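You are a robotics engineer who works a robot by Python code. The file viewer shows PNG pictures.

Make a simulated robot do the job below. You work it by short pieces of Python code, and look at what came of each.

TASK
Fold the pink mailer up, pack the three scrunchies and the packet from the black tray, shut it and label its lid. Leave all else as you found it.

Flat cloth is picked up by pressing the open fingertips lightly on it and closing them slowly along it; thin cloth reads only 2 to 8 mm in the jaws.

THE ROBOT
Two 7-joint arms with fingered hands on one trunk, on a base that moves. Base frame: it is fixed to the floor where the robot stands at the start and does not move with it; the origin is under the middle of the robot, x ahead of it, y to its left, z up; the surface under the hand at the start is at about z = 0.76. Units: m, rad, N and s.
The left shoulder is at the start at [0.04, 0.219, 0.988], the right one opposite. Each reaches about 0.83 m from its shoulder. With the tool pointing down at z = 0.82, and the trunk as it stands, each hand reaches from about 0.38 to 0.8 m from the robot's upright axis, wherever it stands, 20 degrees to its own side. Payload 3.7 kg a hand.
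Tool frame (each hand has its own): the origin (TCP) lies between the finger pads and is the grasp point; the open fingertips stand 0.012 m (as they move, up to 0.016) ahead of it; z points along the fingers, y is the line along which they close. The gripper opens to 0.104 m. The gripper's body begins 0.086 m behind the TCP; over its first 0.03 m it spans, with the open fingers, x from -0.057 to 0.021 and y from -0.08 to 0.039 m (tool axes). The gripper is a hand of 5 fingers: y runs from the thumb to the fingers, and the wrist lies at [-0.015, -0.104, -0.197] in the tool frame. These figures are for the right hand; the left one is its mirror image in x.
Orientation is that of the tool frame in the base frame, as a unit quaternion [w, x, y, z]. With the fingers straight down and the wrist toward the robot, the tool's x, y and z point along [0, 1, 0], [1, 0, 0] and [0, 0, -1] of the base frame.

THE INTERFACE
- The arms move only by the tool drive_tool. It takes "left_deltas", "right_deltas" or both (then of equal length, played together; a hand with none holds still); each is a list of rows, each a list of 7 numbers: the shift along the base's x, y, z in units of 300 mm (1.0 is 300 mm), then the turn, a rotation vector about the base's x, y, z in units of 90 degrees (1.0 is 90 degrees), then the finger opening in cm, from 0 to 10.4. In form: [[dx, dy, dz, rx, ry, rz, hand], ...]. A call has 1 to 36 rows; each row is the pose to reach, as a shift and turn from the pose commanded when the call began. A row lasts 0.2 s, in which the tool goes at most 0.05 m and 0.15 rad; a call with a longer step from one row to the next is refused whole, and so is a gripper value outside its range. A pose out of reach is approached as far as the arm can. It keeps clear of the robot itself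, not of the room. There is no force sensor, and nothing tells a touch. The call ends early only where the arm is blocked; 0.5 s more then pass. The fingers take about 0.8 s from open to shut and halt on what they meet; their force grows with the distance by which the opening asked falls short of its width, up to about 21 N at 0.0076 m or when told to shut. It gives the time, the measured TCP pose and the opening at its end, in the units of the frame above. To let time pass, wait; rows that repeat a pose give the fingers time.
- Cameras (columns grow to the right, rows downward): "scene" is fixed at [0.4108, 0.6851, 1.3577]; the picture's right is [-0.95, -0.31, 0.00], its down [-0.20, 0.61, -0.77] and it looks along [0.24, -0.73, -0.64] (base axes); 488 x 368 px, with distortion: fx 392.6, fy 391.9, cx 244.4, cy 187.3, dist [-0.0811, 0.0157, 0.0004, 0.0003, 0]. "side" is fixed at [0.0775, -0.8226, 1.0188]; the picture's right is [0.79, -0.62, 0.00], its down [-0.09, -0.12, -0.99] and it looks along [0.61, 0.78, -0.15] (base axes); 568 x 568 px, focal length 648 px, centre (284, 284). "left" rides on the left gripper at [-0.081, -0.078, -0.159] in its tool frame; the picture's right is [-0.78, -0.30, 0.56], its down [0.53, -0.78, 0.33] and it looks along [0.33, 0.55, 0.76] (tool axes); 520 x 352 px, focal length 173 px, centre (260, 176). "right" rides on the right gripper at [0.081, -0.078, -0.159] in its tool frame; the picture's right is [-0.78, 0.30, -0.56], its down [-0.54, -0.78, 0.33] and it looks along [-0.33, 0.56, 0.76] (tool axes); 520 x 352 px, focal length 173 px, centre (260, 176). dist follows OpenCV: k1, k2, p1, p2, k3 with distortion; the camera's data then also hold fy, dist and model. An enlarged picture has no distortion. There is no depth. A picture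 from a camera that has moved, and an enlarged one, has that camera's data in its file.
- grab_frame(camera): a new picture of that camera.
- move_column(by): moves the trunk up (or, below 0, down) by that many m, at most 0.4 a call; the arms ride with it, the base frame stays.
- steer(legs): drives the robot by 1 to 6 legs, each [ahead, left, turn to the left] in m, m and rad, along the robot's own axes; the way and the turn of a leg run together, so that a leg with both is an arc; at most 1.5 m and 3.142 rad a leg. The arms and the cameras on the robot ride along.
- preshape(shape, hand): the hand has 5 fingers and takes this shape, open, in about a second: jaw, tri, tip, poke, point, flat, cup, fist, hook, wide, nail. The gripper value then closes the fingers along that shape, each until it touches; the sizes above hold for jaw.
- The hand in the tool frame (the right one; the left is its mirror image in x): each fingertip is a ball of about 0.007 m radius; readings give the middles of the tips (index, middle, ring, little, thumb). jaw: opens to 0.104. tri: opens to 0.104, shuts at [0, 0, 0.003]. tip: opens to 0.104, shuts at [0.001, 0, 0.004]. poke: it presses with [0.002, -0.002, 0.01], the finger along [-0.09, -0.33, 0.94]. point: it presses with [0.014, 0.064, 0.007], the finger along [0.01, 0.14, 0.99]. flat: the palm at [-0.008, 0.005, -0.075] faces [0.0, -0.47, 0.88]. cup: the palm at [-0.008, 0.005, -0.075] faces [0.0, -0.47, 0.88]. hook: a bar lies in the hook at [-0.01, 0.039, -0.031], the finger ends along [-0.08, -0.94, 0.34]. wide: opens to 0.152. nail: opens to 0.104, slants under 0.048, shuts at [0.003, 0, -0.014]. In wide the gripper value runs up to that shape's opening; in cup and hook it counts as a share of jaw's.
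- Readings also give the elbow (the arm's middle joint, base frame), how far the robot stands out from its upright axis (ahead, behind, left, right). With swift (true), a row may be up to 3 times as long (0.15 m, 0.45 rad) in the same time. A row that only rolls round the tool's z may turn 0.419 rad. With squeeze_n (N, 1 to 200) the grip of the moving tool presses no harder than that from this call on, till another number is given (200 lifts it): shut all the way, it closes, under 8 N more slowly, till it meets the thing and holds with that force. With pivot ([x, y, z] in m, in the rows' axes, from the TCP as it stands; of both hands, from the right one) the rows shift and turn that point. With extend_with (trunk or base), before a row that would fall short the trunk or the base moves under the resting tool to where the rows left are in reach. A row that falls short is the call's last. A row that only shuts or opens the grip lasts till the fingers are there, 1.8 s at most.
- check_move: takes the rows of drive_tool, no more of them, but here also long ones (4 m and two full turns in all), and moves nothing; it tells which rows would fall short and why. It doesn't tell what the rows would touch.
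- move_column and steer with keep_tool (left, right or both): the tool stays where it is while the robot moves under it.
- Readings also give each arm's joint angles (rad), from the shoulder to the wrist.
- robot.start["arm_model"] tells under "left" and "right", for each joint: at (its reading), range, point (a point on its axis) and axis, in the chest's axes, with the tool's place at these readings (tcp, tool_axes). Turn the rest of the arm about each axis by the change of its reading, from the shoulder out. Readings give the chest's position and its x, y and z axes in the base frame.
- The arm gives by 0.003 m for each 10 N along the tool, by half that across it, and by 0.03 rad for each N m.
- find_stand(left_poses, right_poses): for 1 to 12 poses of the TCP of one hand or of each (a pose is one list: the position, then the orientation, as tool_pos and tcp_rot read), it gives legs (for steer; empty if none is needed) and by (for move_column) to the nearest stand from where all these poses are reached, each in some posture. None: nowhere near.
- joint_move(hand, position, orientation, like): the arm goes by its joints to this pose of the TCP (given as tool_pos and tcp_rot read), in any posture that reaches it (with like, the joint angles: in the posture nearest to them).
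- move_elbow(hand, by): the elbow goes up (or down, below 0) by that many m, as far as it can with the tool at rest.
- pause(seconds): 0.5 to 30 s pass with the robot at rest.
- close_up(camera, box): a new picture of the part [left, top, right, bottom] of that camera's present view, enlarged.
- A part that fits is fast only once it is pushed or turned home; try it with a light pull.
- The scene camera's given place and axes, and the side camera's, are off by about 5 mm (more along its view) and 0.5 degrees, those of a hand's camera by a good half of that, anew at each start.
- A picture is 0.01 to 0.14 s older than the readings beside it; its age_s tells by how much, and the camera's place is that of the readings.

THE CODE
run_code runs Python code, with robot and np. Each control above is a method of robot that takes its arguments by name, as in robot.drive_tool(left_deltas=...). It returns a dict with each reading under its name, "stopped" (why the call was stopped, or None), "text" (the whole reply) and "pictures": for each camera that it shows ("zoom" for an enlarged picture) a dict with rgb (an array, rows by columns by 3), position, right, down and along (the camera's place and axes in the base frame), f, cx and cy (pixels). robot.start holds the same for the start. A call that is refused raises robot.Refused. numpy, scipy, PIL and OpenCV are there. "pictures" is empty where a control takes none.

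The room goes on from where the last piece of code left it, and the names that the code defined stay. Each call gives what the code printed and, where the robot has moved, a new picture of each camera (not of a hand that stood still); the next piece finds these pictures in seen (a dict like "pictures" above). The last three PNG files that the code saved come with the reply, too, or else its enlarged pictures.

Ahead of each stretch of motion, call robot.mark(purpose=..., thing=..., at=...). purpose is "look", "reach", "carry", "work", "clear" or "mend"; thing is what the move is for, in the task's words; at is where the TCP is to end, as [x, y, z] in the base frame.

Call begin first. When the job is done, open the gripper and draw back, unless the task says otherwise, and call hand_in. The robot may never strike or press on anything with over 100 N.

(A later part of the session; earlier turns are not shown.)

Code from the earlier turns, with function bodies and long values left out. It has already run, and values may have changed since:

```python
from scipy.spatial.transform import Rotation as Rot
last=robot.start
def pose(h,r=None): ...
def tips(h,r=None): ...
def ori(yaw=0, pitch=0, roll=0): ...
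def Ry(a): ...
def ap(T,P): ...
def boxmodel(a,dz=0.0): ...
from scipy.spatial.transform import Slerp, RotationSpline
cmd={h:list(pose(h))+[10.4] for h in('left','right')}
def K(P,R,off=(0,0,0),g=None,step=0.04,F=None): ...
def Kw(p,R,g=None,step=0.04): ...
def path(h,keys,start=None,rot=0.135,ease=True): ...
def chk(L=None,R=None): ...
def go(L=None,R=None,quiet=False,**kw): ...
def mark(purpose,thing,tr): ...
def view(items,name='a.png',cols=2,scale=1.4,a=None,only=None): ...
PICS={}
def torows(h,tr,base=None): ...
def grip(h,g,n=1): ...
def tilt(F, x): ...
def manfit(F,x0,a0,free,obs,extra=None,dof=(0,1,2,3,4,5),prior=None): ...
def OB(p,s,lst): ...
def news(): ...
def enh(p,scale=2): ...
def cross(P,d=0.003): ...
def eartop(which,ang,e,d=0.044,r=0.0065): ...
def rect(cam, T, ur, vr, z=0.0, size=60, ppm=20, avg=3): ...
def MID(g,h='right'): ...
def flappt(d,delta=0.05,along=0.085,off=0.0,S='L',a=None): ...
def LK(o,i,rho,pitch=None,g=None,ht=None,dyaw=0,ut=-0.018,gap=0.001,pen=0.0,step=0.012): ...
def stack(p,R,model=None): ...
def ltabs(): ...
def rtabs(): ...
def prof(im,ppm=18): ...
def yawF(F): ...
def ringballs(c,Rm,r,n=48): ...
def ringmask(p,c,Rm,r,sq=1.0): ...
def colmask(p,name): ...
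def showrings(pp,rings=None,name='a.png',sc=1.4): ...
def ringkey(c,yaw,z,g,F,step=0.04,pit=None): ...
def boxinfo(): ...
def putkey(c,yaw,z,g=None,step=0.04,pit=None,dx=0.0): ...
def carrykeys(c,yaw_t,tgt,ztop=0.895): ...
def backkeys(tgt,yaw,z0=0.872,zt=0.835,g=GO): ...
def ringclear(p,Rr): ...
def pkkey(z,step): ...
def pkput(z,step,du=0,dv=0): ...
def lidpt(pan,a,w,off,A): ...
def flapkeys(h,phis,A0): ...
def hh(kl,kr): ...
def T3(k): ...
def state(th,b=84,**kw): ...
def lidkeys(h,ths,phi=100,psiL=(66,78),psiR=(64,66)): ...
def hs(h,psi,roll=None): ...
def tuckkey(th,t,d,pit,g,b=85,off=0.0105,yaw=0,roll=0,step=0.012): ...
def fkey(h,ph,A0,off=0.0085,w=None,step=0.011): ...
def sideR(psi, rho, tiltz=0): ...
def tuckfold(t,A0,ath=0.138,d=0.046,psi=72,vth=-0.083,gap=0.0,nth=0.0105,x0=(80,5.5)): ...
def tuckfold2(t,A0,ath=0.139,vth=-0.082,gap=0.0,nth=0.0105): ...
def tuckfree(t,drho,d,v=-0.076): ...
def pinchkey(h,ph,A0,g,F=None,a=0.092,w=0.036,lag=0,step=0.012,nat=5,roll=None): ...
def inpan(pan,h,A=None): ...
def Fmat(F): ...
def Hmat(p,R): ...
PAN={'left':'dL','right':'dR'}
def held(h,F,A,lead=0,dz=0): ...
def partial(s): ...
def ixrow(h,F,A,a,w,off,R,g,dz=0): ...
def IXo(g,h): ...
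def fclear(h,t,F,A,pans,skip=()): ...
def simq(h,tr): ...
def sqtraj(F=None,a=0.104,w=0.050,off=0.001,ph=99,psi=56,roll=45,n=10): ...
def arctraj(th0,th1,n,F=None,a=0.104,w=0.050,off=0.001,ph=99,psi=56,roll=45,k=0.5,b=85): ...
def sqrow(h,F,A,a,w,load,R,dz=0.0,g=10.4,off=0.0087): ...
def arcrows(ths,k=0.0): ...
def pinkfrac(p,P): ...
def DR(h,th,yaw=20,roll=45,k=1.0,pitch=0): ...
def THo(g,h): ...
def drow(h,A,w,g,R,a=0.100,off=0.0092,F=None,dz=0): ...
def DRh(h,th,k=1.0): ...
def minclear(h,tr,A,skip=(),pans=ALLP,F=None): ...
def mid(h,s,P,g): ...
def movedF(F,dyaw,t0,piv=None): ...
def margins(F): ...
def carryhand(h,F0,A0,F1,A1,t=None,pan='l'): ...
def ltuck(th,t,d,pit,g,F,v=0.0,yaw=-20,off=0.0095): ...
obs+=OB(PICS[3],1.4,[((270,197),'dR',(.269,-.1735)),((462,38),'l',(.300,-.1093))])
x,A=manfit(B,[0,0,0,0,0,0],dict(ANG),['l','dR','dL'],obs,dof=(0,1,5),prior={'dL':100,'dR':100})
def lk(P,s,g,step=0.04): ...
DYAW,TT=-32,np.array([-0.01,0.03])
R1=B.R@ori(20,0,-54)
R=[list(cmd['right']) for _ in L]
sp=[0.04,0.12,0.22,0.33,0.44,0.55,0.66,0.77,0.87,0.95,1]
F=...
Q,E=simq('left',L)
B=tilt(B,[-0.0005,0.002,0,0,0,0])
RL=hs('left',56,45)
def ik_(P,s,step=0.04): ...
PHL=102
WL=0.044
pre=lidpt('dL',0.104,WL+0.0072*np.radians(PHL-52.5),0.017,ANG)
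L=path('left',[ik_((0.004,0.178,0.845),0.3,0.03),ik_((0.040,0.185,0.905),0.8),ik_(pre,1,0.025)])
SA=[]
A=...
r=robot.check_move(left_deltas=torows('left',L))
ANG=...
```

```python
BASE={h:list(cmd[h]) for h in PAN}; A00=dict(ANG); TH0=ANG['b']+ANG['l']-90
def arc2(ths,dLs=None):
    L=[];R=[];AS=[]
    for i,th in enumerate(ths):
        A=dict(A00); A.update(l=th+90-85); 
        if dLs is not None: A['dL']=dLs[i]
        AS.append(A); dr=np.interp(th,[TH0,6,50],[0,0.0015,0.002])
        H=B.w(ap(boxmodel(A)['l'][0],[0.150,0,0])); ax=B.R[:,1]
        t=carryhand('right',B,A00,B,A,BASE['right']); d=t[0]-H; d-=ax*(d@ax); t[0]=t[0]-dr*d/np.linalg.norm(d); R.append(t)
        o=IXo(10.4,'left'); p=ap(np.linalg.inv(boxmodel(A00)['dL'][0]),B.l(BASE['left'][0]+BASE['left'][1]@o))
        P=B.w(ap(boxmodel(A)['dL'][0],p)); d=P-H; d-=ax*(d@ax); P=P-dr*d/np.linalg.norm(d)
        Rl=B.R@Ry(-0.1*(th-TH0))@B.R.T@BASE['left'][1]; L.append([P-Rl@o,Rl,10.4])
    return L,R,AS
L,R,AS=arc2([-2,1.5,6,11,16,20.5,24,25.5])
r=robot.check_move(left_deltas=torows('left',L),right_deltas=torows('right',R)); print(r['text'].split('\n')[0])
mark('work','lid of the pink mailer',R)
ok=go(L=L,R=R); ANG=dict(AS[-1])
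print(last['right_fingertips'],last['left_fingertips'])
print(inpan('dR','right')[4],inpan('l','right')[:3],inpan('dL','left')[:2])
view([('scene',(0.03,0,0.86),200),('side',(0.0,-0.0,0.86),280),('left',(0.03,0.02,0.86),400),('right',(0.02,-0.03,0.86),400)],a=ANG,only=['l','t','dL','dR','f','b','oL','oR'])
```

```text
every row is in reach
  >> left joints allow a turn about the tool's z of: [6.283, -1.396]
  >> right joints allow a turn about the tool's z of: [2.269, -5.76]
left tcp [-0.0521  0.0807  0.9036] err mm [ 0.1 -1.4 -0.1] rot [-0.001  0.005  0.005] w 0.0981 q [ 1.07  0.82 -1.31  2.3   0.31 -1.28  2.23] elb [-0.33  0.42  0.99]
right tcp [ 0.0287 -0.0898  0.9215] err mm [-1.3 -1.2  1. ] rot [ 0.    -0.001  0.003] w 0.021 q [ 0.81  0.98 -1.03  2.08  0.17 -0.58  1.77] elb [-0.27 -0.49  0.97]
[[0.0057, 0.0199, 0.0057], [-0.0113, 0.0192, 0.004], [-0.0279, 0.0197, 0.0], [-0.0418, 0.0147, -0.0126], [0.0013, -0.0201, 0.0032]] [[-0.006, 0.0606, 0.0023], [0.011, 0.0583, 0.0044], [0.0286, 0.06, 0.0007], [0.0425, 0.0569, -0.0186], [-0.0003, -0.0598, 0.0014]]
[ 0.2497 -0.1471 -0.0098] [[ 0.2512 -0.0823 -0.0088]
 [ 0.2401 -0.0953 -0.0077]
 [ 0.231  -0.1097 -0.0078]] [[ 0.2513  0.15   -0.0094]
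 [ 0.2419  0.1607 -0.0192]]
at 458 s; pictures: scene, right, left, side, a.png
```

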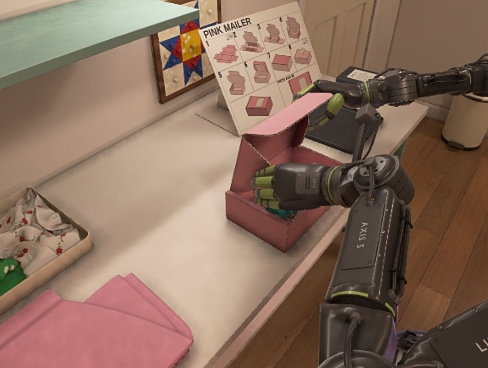

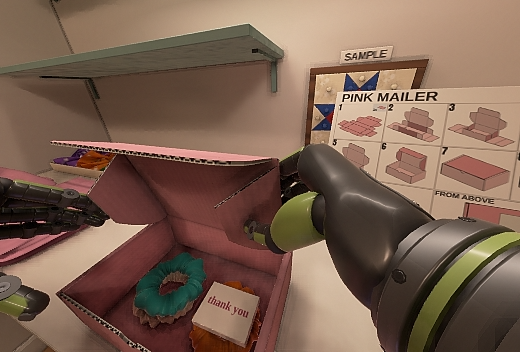

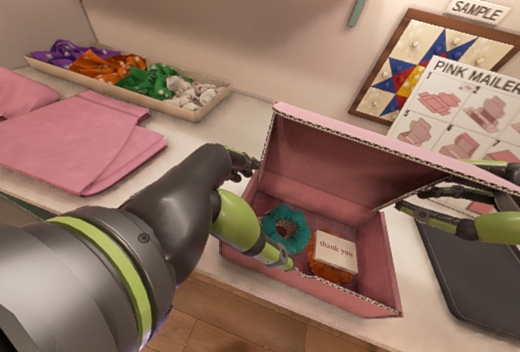

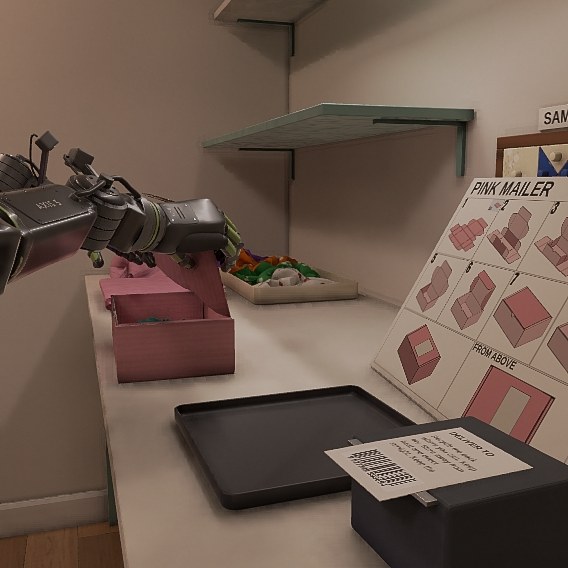

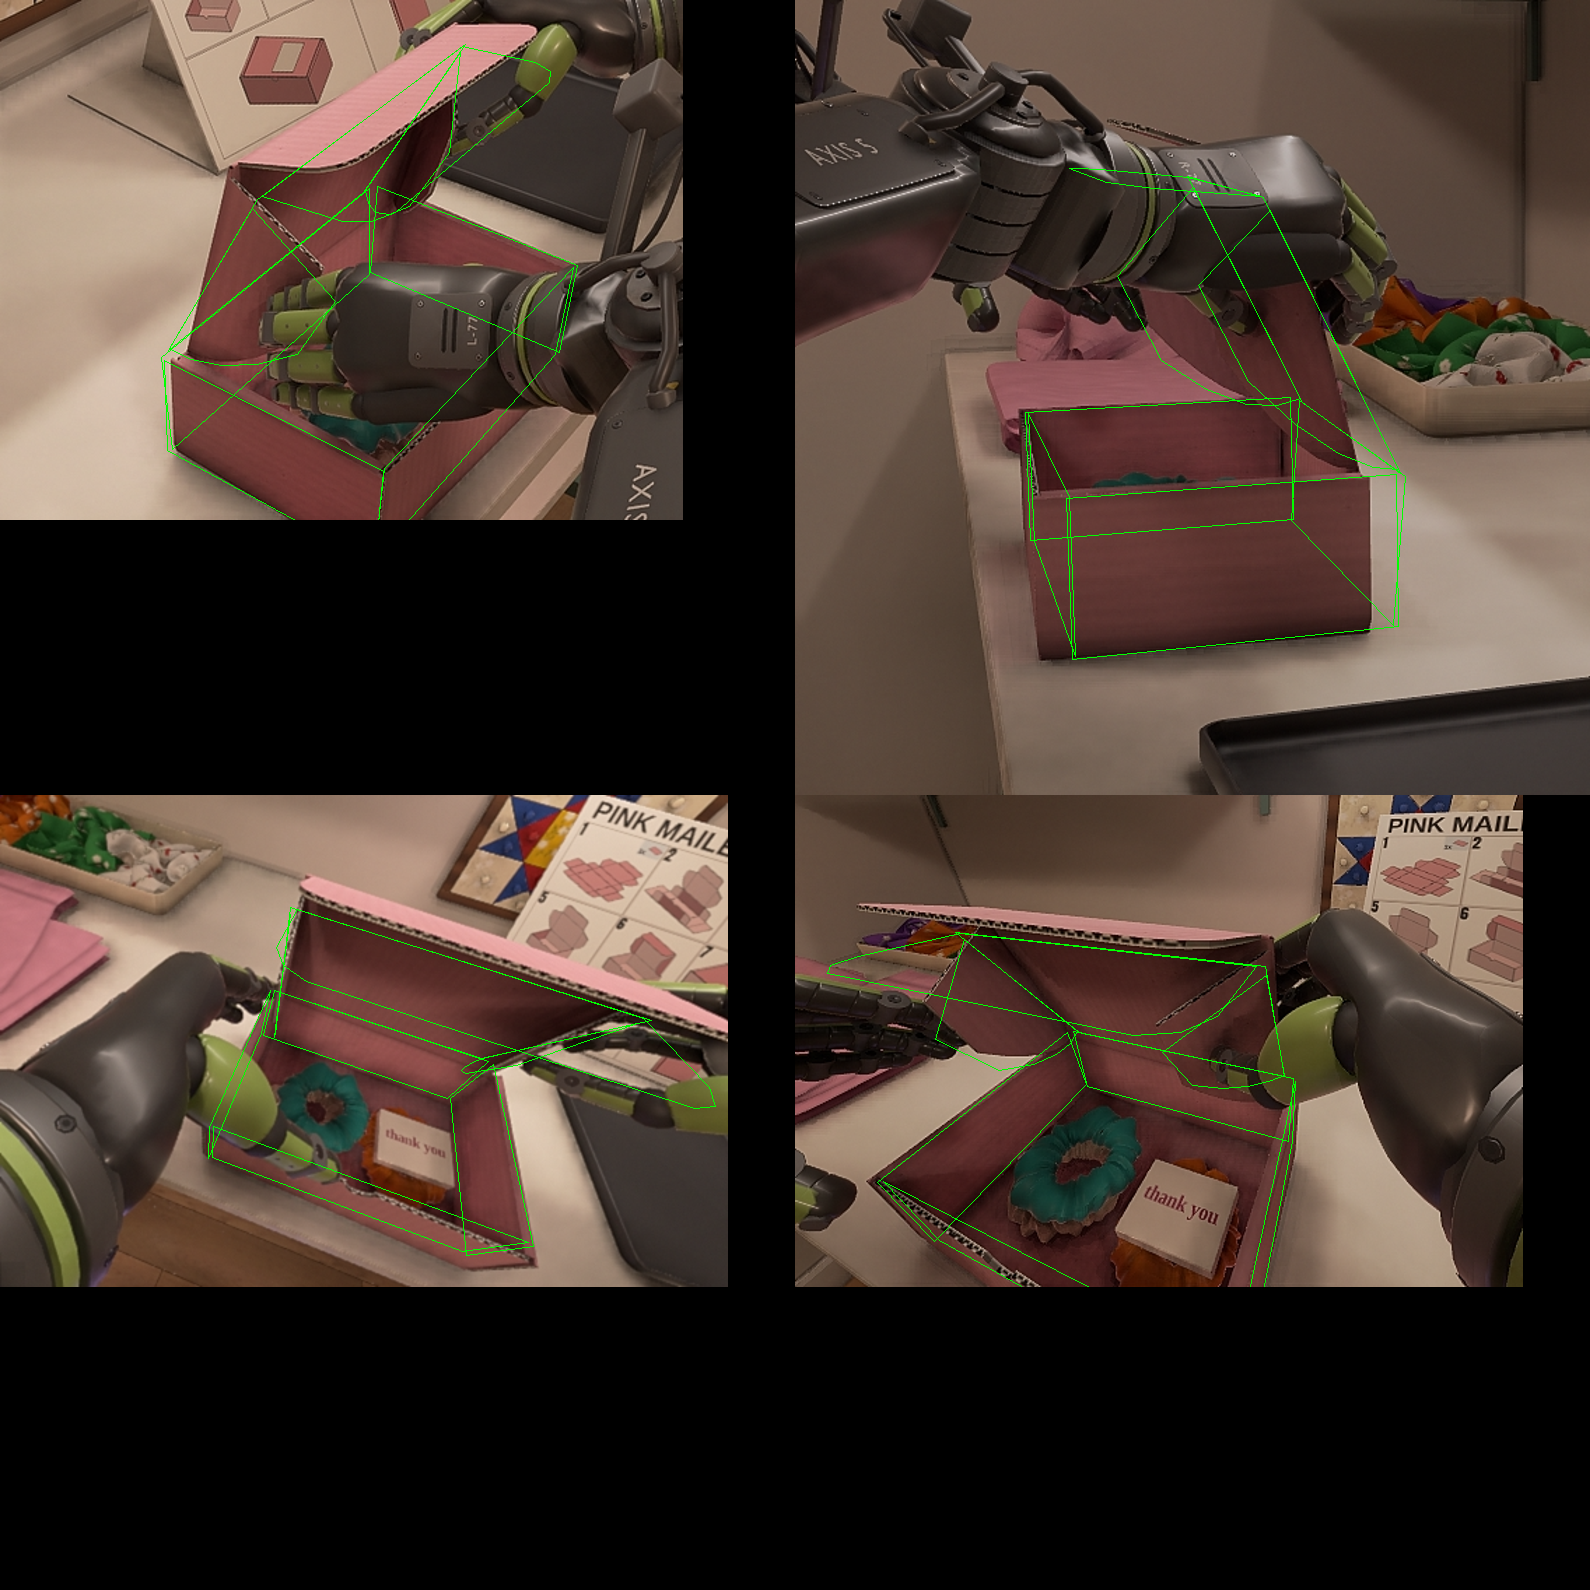

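```python
obs=OB(PICS[1],1.4,[((246,658),'oR',(-.0776,-.1195)),((240,497),'oR',(-.0776,-.195)),((574,632),'oR',(.0776,-.1195)),((574,477),'oR',(.0776,-.195)),((227,411),'oL',(-.0776,.195)),((562,472),'l',(.150,-.1093))])
obs+=OB(PICS[0],1.4,[((233,167),'l',(.300,.1093)),((188,355),'l',(.150,.1093)),((171,360),'oL',(.0776,.195)),((177,448),'oL',(.0776,.1195)),((387,467),'oL',(-.0776,.195)),((322,272),'dL',(.269,.1735)),((458,25),'l',(.300,-.1093))])
obs+=OB(PICS[2],1.4,[((303,86),'l',(.300,.1093)),((535,467),'oR',(-.0776,-.195))])
obs+=OB(PICS[3],1.4,[((75,386),'oL',(-.0776,.195)),((477,143),'l',(.300,-.1093)),((363,229),'dR',(.269,-.1735)),((128,196),'dL',(.269,.1735))])
x,A=manfit(B,[-0.008,0,0,0,0,-2],dict(ANG,b=89,l=16),['l','dR','dL','b'],obs,dof=(0,1,2,4,5),prior={'dL':100,'dR':100,'b':20})
Bt=tilt(B,x); print([round(float(Bt.w([u,v,0.76])[2]),4) for u in(-.076,.076) for v in(-.12,.12)])
x,A=manfit(B,[-0.008,0,0,0,0,-2],dict(ANG,b=89,l=16),['l','dR','dL','b'],obs,dof=(0,1,5),prior={'dL':100,'dR':100,'b':20})
B=tilt(B,x); ANG=A; boxinfo()
print(inpan('dR','right')[4],inpan('l','right')[:3],inpan('dL','left')[:2])
view([('scene',(0.03,0,0.86),200),('side',(0.0,-0.0,0.86),280),('left',(0.03,0.02,0.86),400),('right',(0.02,-0.03,0.86),400)],a=ANG,only=['l','t','dL','dR','f','b','oL','oR'])
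```

```text
x [-0.0081  0.      0.0013  0.      0.5675 -2.6904] {'l': 9.8, 'dR': 140.5, 'dL': 95.7, 'b': 93.3} res mm [ 0.3 -1.3  0.6 -1.2  1.9 -0.8  1.6  0.  -0.2 -1.8 -0.5  2.3 -1.3 -0.   0.7  0.2 -0.3 -1.4 -1.5  0.3 -2.   3.9 -1.3 -0.9 -0.9 -2.   1.3 -1.9  0.6
  3.9 -0.8  0.3  0.5 -0.2  0.9 -0.2 -0.6  6.9]
[0.7621, 0.7621, 0.7606, 0.7606]
x [-0.0075 -0.0001  0.      0.      0.     -2.7493] {'l': 8.9, 'dR': 140.9, 'dL': 95.5, 'b': 93.4} res mm [ 0.8  0.7  0.4  0.9  2.4 -0.3  1.4  0.6 -0.2  0.3 -0.8  2.9 -1.6  0.2  0.8  0.7 -0.2 -1.  -1.9  0.3 -2.1  5.4 -1.6 -0.7 -1.1 -1.7  1.4 -1.5 -1.
  4.4  0.3  1.5  0.7  0.2  1.1 -0.2 -0.2  7. ]
box [-0.0144 -0.0588  0.7615] 1.2 margins [0.023, 0.031]
[ 0.235  -0.1481 -0.0089] [[ 0.2457 -0.0795 -0.0071]
 [ 0.2345 -0.0923 -0.0092]
 [ 0.2255 -0.1065 -0.012 ]] [[ 0.2362  0.1601 -0.0059]
 [ 0.2242  0.1697 -0.0139]]
at 458 s; pictures: a.png
```

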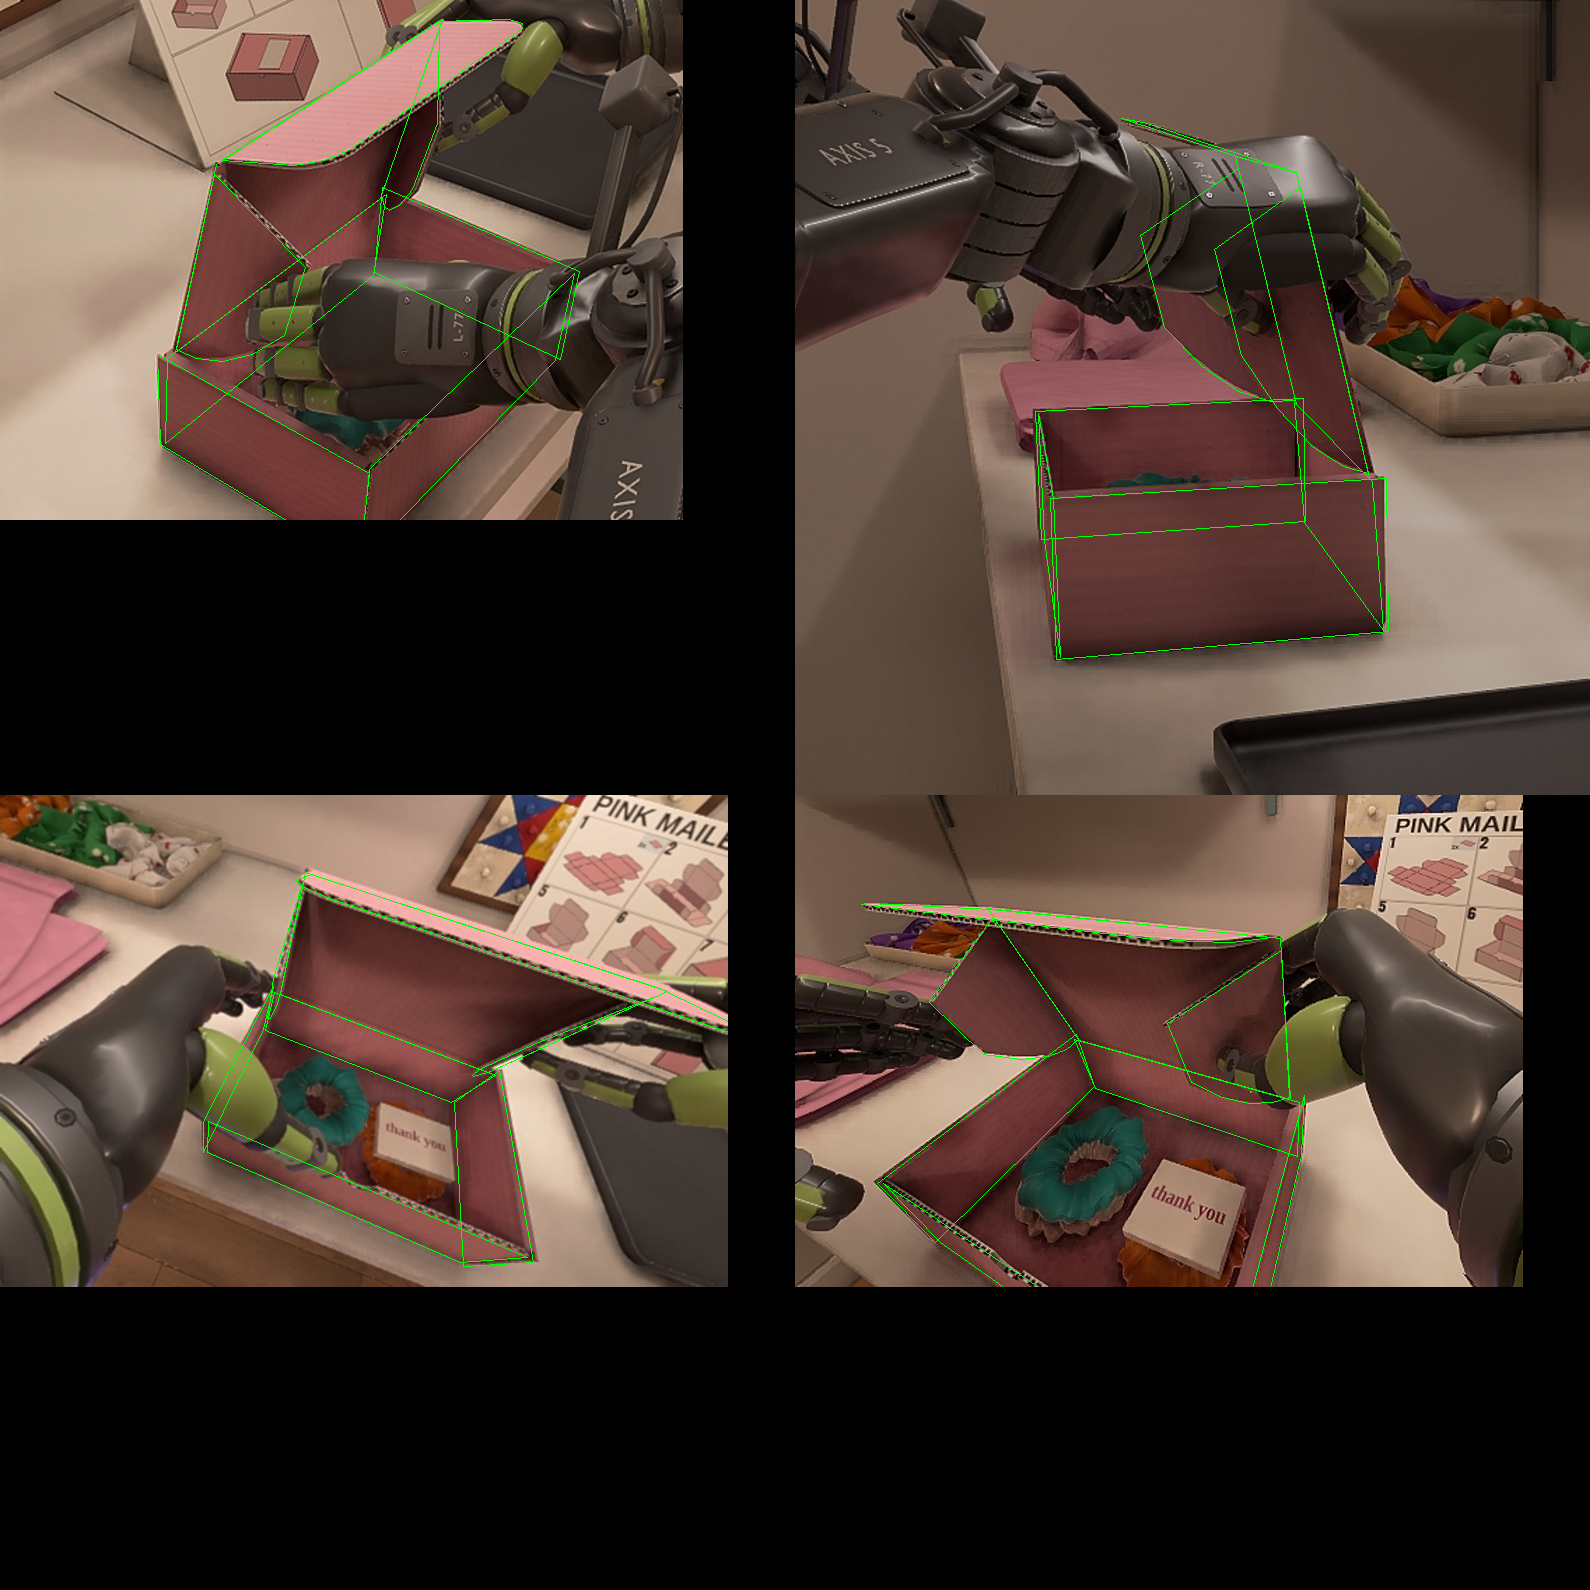

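```python
mark('work','lid of the pink mailer',cmd['right'][0])
ok=go(R=grip('right',1.2,1),squeeze_n=8)
print(last['right_fingertips'],last['left_fingertips'])
print(inpan('dR','right')[4],inpan('l','right')[:4],inpan('dL','left')[:2])
view([('scene',(0.03,0,0.86),200),('side',(0.0,-0.0,0.86),280),('left',(0.03,0.02,0.86),400),('right',(0.02,-0.06,0.89),260)],a=ANG,only=['l','t','dL','dR','f','b','oL','oR'])
```

```text
>> right joints allow a turn about the tool's z of: [2.269, -5.76]
left tcp [-0.0484  0.0781  0.9037] err mm [ 0.2 -1.9 -0. ] rot [-0.001  0.005  0.005] w 0.0978 q [ 1.07  0.82 -1.31  2.3   0.31 -1.28  2.23] elb [-0.34  0.4   0.99]
right tcp [ 0.0409 -0.0881  0.921 ] err mm [-0.8 -1.5  0.5] rot [ 0.001 -0.     0.001] w 0.02 q [ 0.81  0.98 -1.03  2.08  0.17 -0.58  1.77] elb [-0.24 -0.5   0.97]
[[0.006, 0.0163, 0.0036], [-0.0109, 0.0153, 0.0032], [-0.0272, 0.0186, -0.0001], [-0.0415, 0.0135, -0.0122], [0.0008, -0.0132, 0.002]] [[-0.0062, 0.0594, 0.0022], [0.011, 0.0583, 0.0044], [0.0286, 0.06, 0.0007], [0.0425, 0.0569, -0.0186], [-0.0003, -0.0598, 0.0014]]
[ 0.2364 -0.1426 -0.0044] [[ 0.2458 -0.0812 -0.0036]
 [ 0.2338 -0.093  -0.0055]
 [ 0.2252 -0.1065 -0.0111]
 [ 0.2218 -0.1251 -0.0068]] [[ 0.2366  0.1611 -0.0048]
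 [ 0.2243  0.1697 -0.0135]]
at 460 s; pictures: scene, side, a.png
```

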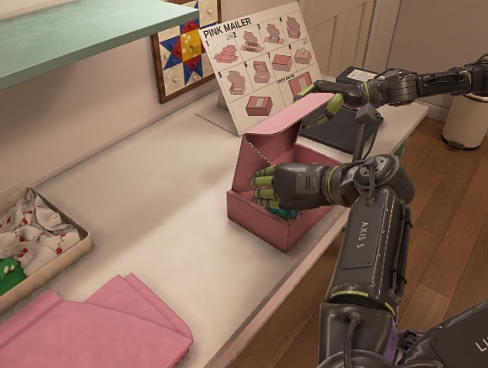

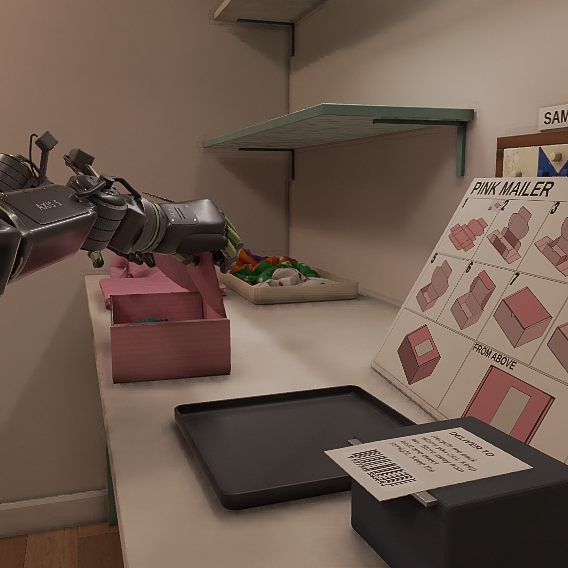

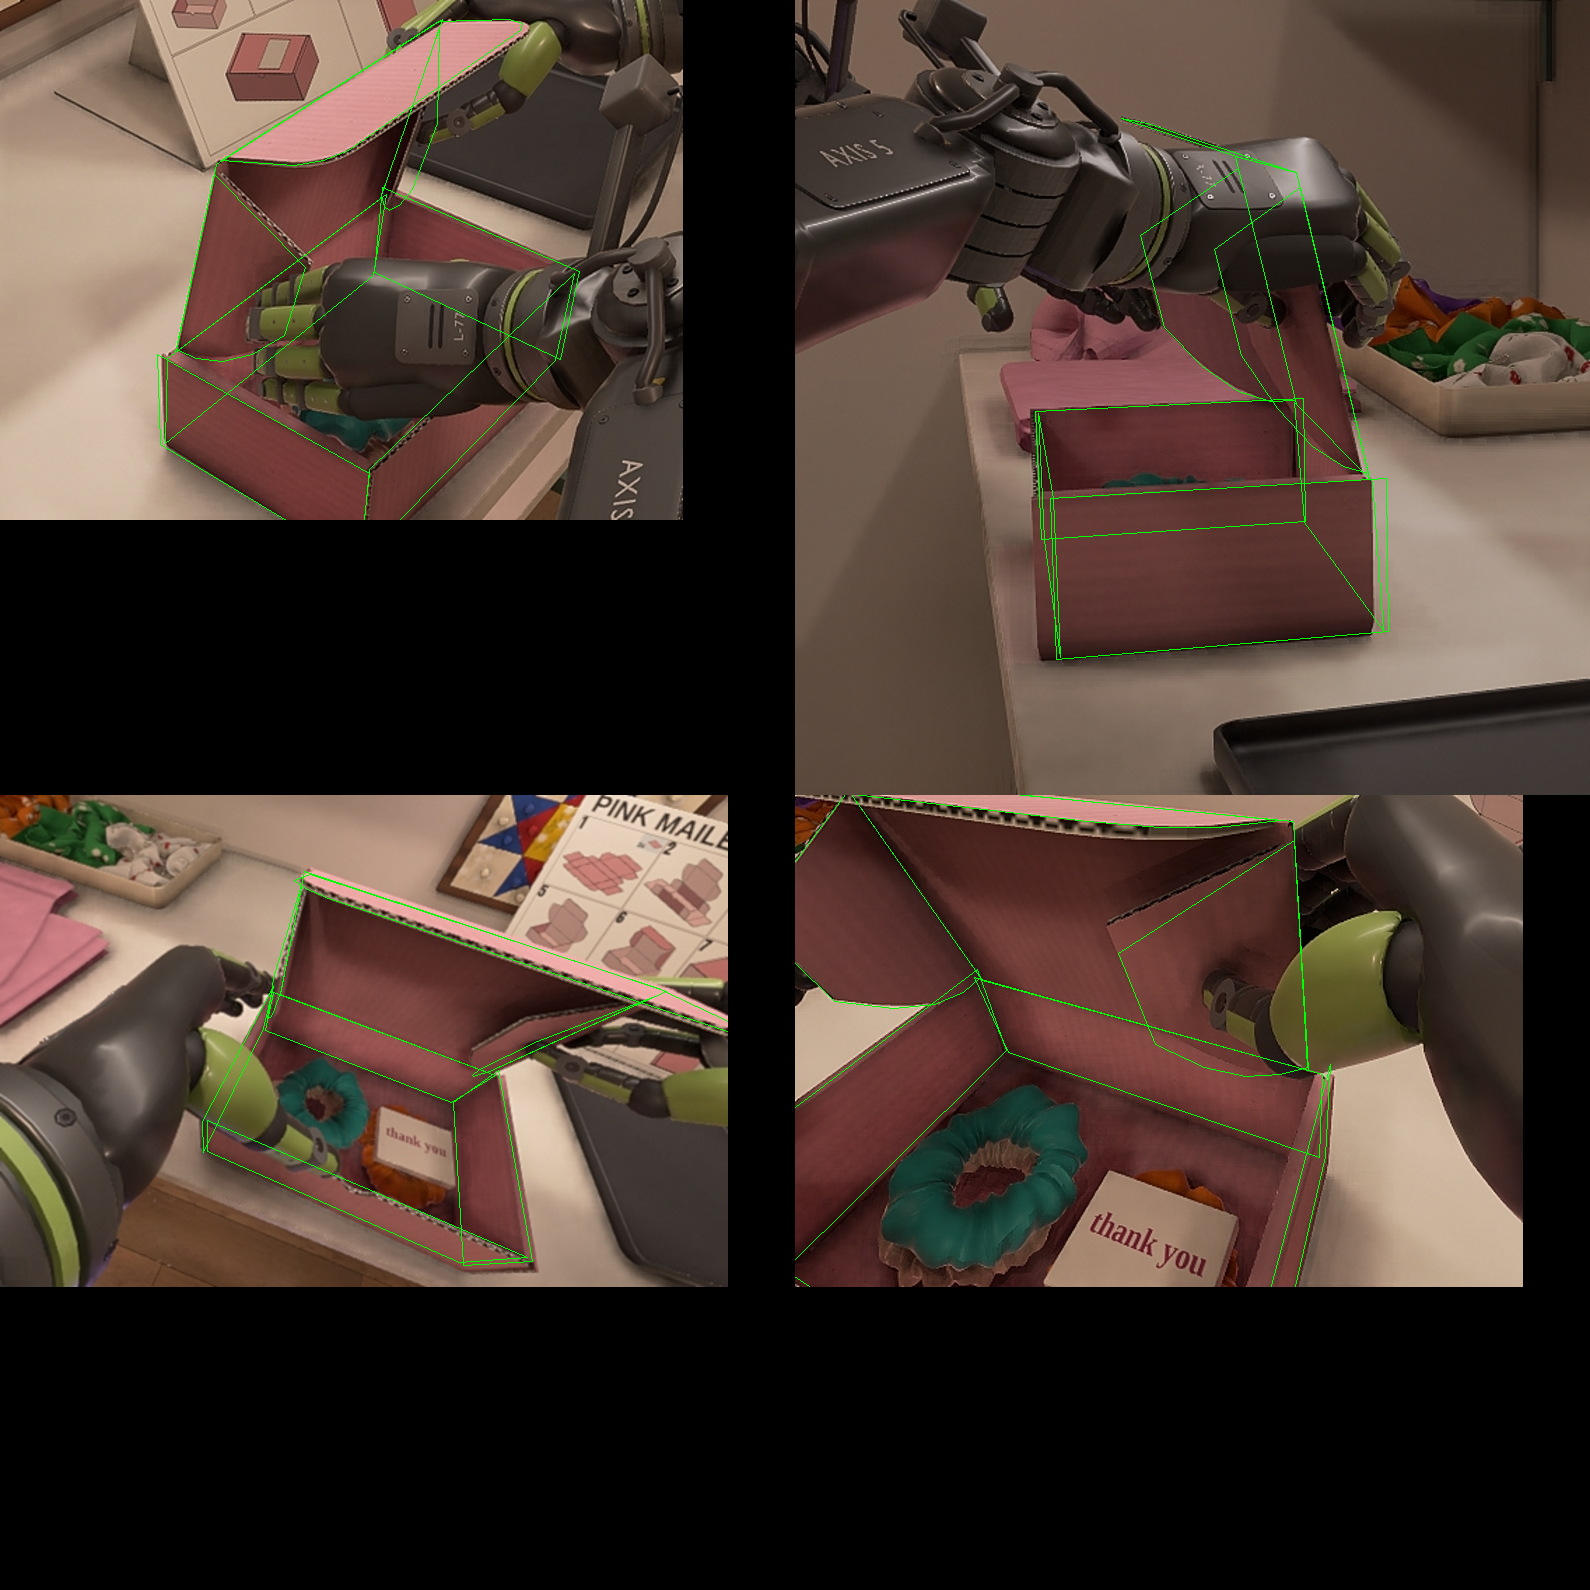

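```python
obs=OB(PICS[1],1.4,[((247,659),'oR',(-.0776,-.1195)),((240,498),'oR',(-.0776,-.195)),((578,632),'oR',(.0776,-.1195)),((578,479),'oR',(.0776,-.195)),((237,411),'oL',(-.0776,.195)),((569,473),'l',(.150,-.1093))])
obs+=OB(PICS[0],1.4,[((218,163),'l',(.300,.1093)),((178,350),'l',(.150,.1093)),((163,356),'oL',(.0776,.195)),((166,445),'oL',(.0776,.1195)),((371,470),'oL',(-.0776,.195)),((311,265),'dL',(.269,.1735)),((444,22),'l',(.300,-.1093))])
obs+=OB(PICS[2],1.4,[((304,78),'l',(.300,.1093)),((537,470),'oR',(-.0776,-.195))])
obs+=OB(PICS[3],1.4,[((497,28),'l',(.300,-.1093)),((313,126),'dR',(.269,-.1735)),((40,204),'dL',(.215,.1735))])
x,A=manfit(B,[-0.003,0,0,0,0,-1],dict(ANG,dR=155),['l','dR','dL','b'],obs,dof=(0,1,5),prior={'dL':100,'dR':100,'b':20})
B=tilt(B,x); ANG=A; boxinfo()
print(inpan('dR','right')[4],inpan('l','right')[:3],inpan('dL','left')[:2])
def arc3(ths,dr_r=(0.002,0.003),dr_l=0.0,dw=0.0,dLs=None,kr=1.0,kl=0.1,lead=0):
    BASE={h:list(cmd[h]) for h in PAN}; A00=dict(ANG); T0=ANG['b']+ANG['l']-90
    L=[];R=[];AS=[]
    for i,th in enumerate(ths):
        A=dict(A00); A.update(l=th+90-A00['b']); s=(th-T0)/(ths[-1]-T0)
        if dLs is not None: A['dL']=dLs[i]
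        AS.append(A); dr=dr_r[0]+(dr_r[1]-dr_r[0])*s
        H=B.w(ap(boxmodel(A)['l'][0],[0.150,0,0])); ax=B.R[:,1]
        t=carryhand('right',B,A00,B,A,BASE['right']); d=t[0]-H; d-=ax*(d@ax); t[0]=t[0]-dr*d/np.linalg.norm(d)
        t[1]=B.R@Ry((1-kr)*(th-T0))@B.R.T@t[1]; R.append(t)
        o=IXo(10.4,'left'); p=ap(np.linalg.inv(boxmodel(A00)['dL'][0]),B.l(BASE['left'][0]+BASE['left'][1]@o)); p[1]-=dw*s
        P=B.w(ap(boxmodel(A)['dL'][0],p)); d=P-H; d-=ax*(d@ax); P=P-dr_l*s*d/np.linalg.norm(d)
        Rl=B.R@Ry(-kl*(th-T0))@B.R.T@BASE['left'][1]; L.append([P-Rl@o,Rl,10.4])
    return L,R,AS
T0=ANG['b']+ANG['l']-90
L,R,AS=arc3([T0+d for d in(0.5,3,7,11,15,17)],dr_r=(0.0025,0.0035),dw=0.003,kr=0.8)
print(T0,minclear('left',L[-1:],AS[-1],skip=('ix','ix2')),minclear('right',R[-1:],AS[-1],pans=['oR','iR','f','t']))
mark('work','lid of the pink mailer',R)
ok=go(L=L,R=R); ANG=dict(AS[-1])
print(last['right_fingertips'],last['left_fingertips'])
print(inpan('dR','right')[4],inpan('l','right')[:3],inpan('dL','left')[:2])
view([('scene',(0.03,0,0.86),200),('side',(0.0,-0.0,0.86),280),('left',(0.03,0.02,0.86),400),('right',(0.02,-0.03,0.86),400)],a=ANG,only=['l','t','dL','dR','f','b','oL','oR'])
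```

```text
x [-0.004   0.0001  0.      0.      0.     -0.6372] {'l': 10.2, 'dR': 155.7, 'dL': 97.7, 'b': 91.9} res mm [ 1.3  0.5  1.3  0.6  2.2  0.4  1.1  0.1 -0.6  0.3 -0.5  2.7 -0.3  0.4 -0.2  1.5 -1.1  0.  -1.1  0.7  0.7  3.6 -1.4 -0.   1.6 -1.3  0.5 -0.5 -2.6
  4.1  0.1  0.5  2.5  0.5  0.7  1.6]
box [-0.0184 -0.0587  0.7615] 0.6 margins [0.018, 0.028]
[ 0.2356 -0.1395 -0.0102] [[ 0.2451 -0.0807 -0.0062]
 [ 0.2331 -0.0924 -0.0083]
 [ 0.2244 -0.1058 -0.014 ]] [[ 0.2362  0.1603 -0.0067]
 [ 0.2239  0.1686 -0.0156]]
12.115001779497476 [('dL', 8.5, 'mid')] [('t', 19.8, 'palm')]
  >> left joints allow a turn about the tool's z of: [6.109, -1.396]
  >> right joints allow a turn about the tool's z of: [2.269, -5.236]
left tcp [-0.0612  0.0785  0.8806] err mm [-0.3 -1.2  0.5] rot [0.003 0.006 0.004] w 0.098 q [ 1.    0.84 -1.36  2.33  0.16 -1.26  2.29] elb [-0.36  0.4   0.98]
right tcp [ 0.0237 -0.0866  0.9077] err mm [-1.3 -0.4  1.6] rot [ 0.001 -0.    -0.004] w 0.0148 q [ 0.5   0.92 -0.87  2.12 -0.36 -0.51  1.91] elb [-0.27 -0.5   0.92]
[[0.0057, 0.0158, 0.0047], [-0.0111, 0.0132, 0.0043], [-0.0272, 0.0186, -0.0001], [-0.0431, 0.0112, -0.012], [0.0005, -0.0144, 0.0021]] [[-0.0056, 0.0609, 0.0017], [0.011, 0.0583, 0.0044], [0.0286, 0.06, 0.0007], [0.0425, 0.0569, -0.0186], [-0.0003, -0.0598, 0.0014]]
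[ 0.2338 -0.1407 -0.0105] [[ 0.2411 -0.0791 -0.0068]
 [ 0.2288 -0.0908 -0.0066]
 [ 0.2211 -0.1049 -0.0137]] [[ 0.2361  0.1565 -0.0087]
 [ 0.2271  0.1685 -0.0166]]
at 461 s; pictures: scene, right, left, side, a.png
```

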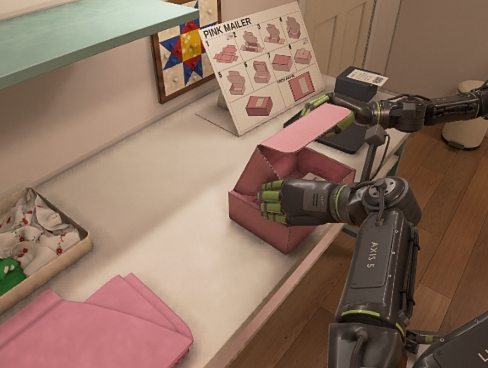

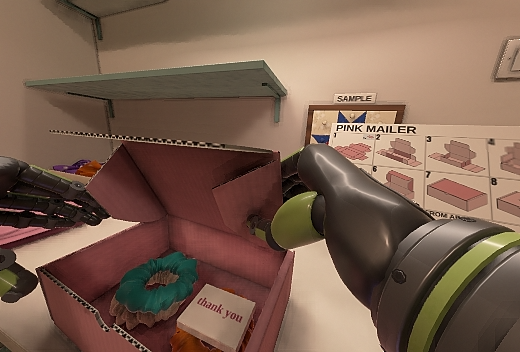

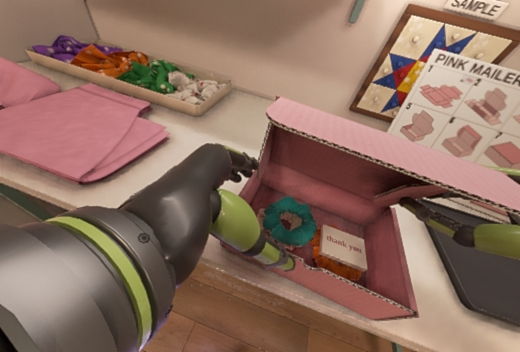

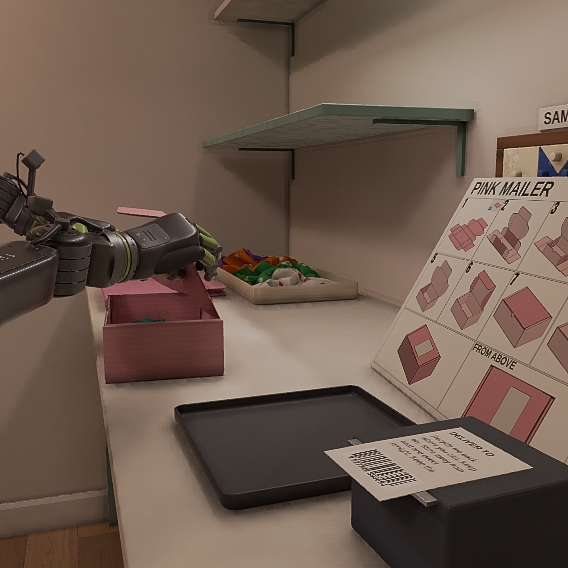

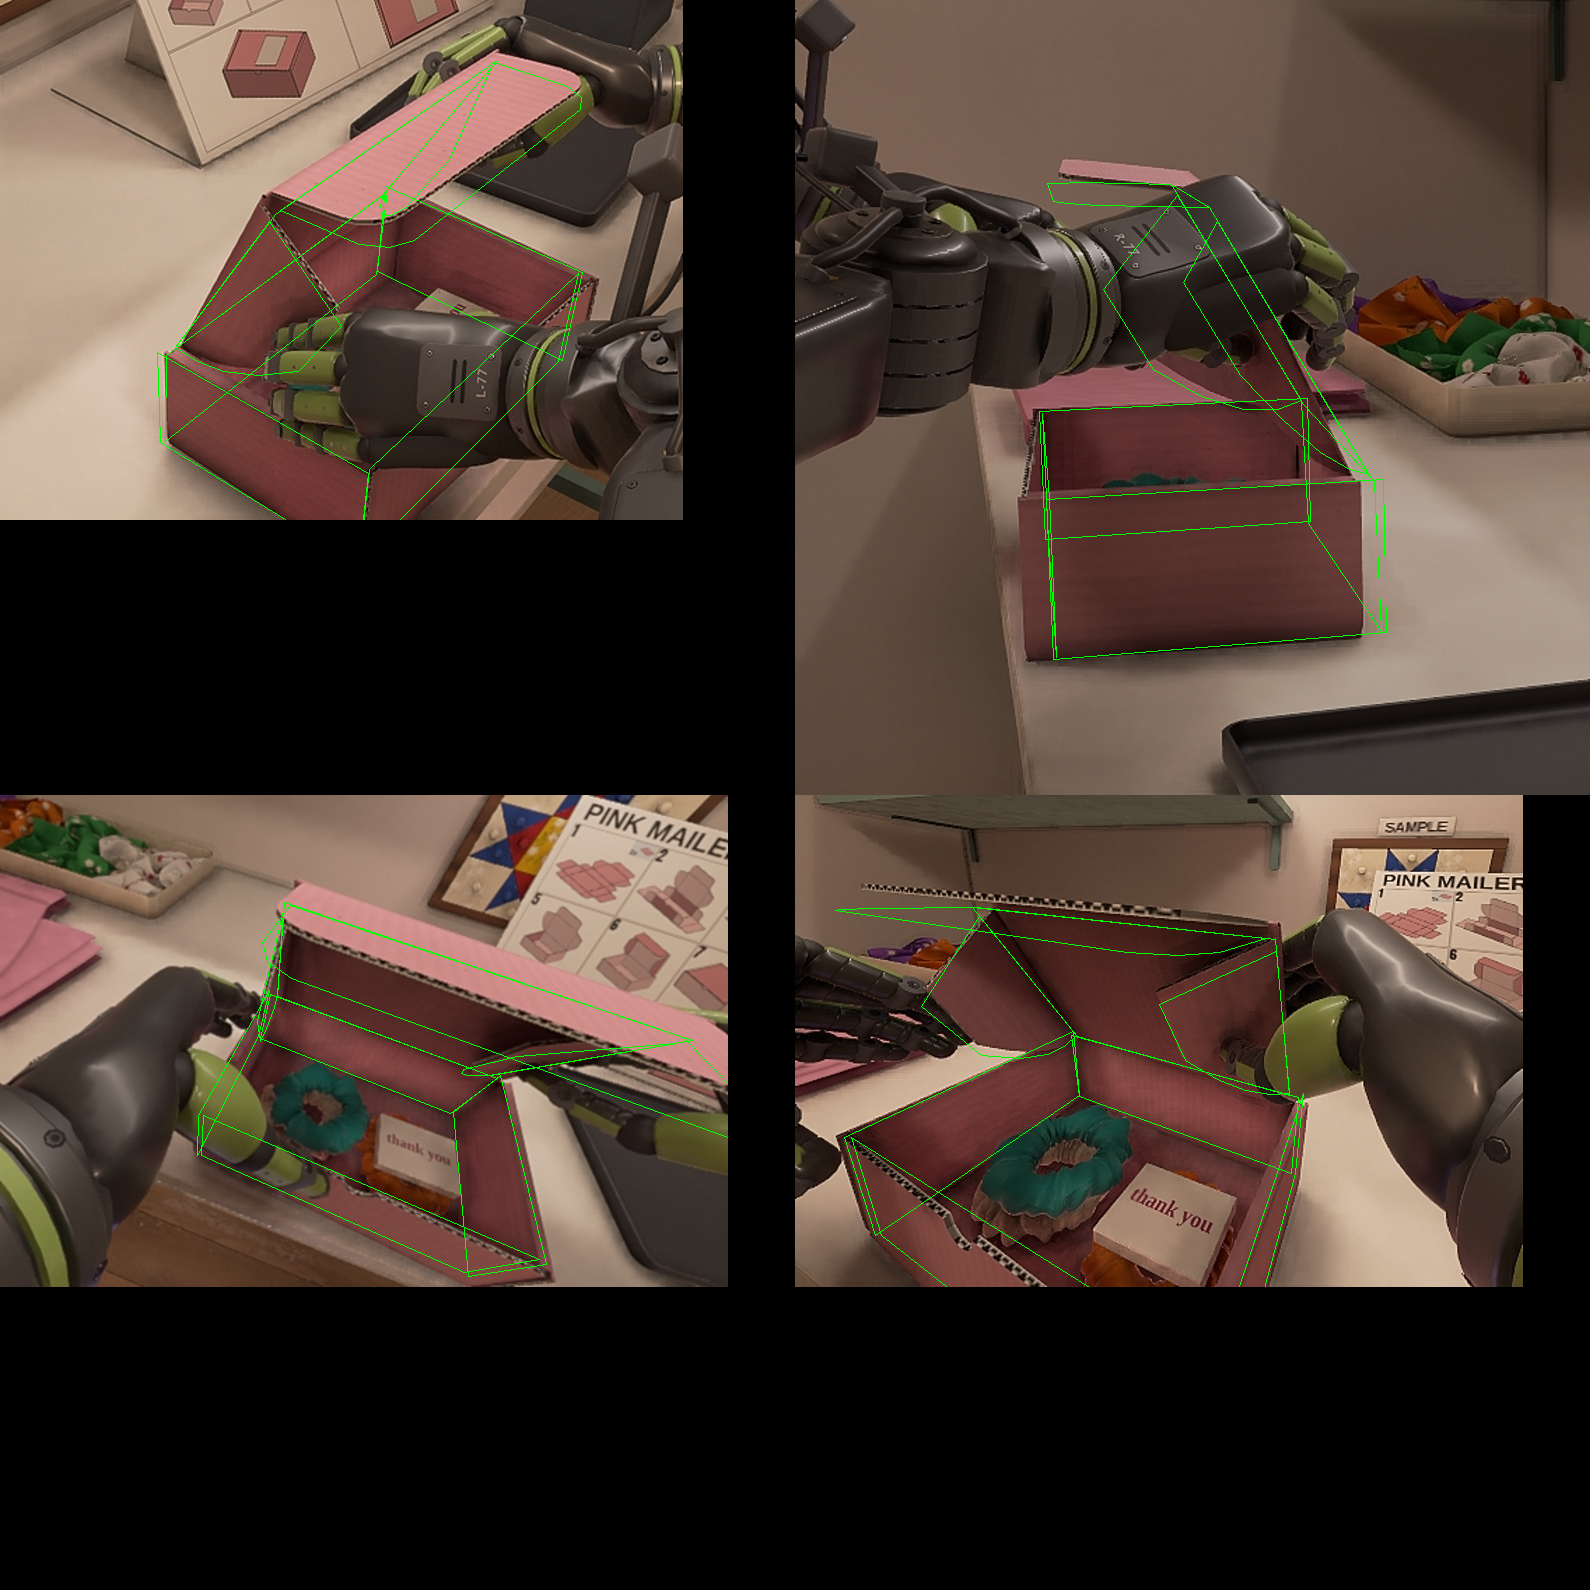

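```python
obs=OB(PICS[1],1.4,[((232,660),'oR',(-.0776,-.1195)),((225,499),'oR',(-.0776,-.195)),((567,636),'oR',(.0776,-.1195)),((565,482),'oR',(.0776,-.195)),((239,410),'oL',(-.0776,.195)),((556,475),'l',(.150,-.1093)),((266,161),'t',(.369,.085)),((266,177),'t',(.369,-.085))])
obs+=OB(PICS[0],1.4,[((265,197),'l',(.300,.1093)),((182,346),'l',(.150,.1093)),((166,353),'oL',(.0776,.195)),((168,441),'oL',(.0776,.1195)),((597,282),'oR',(-.0776,-.195)),((495,52),'l',(.300,-.1093))])
obs+=OB(PICS[2],1.4,[((295,89),'l',(.300,.1093)),((552,484),'oR',(-.0776,-.195))])
obs+=OB(PICS[3],1.4,[((43,339),'oL',(-.0776,.195)),((486,128),'l',(.300,-.1093)),((362,194),'dR',(.269,-.1735)),((125,202),'dL',(.269,.1735))])
x,A=manfit(B,[-0.006,0,0,0,0,-1],dict(ANG,l=22),['l','dR','dL','b','t'],obs,dof=(0,1,5),prior={'dL':100,'dR':100,'b':20})
B=tilt(B,x); ANG=A; boxinfo()
print(inpan('dR','right')[4],inpan('l','right')[:3],inpan('dL','left')[:2])
view([('scene',(0.04,0.09,0.85),90),('side',(0.0,-0.0,0.86),280),('left',(0.03,0.02,0.86),400),('right',(0.04,0.1,0.86),140)],a=ANG,only=['l','t','dL','dR','f','b','oL','oR'])
```

```text
x [-0.0067 -0.0006  0.      0.      0.     -2.0181] {'l': 22.5, 'dR': 157.7, 'dL': 93.9, 'b': 91.7, 't': 58.5} res mm [ 0.9  0.3  0.6  0.3  1.4  0.3  1.1  0.   0.6  0.6  0.2  3.   0.7  0.5 -1.4 -0.6 -0.8  0.5 -0.6  1.4 -0.8 -0.8 -0.4  0.5 -0.5 -1.1  2.  -0.9 -1.5
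  2.4 -2.7  3.2 -1.   2.9 -0.8  1.6  2.1  0.7  1.  -4.5]
box [-0.0251 -0.0595  0.7615] -1.4 margins [0.007, 0.026]
[ 0.2277 -0.141  -0.0096] [[ 0.2376 -0.0769 -0.0074]
 [ 0.2251 -0.0884 -0.0086]
 [ 0.2178 -0.1021 -0.0168]] [[ 0.2307  0.1618 -0.0063]
 [ 0.2207  0.1737 -0.0132]]
at 461 s; pictures: a.png
```

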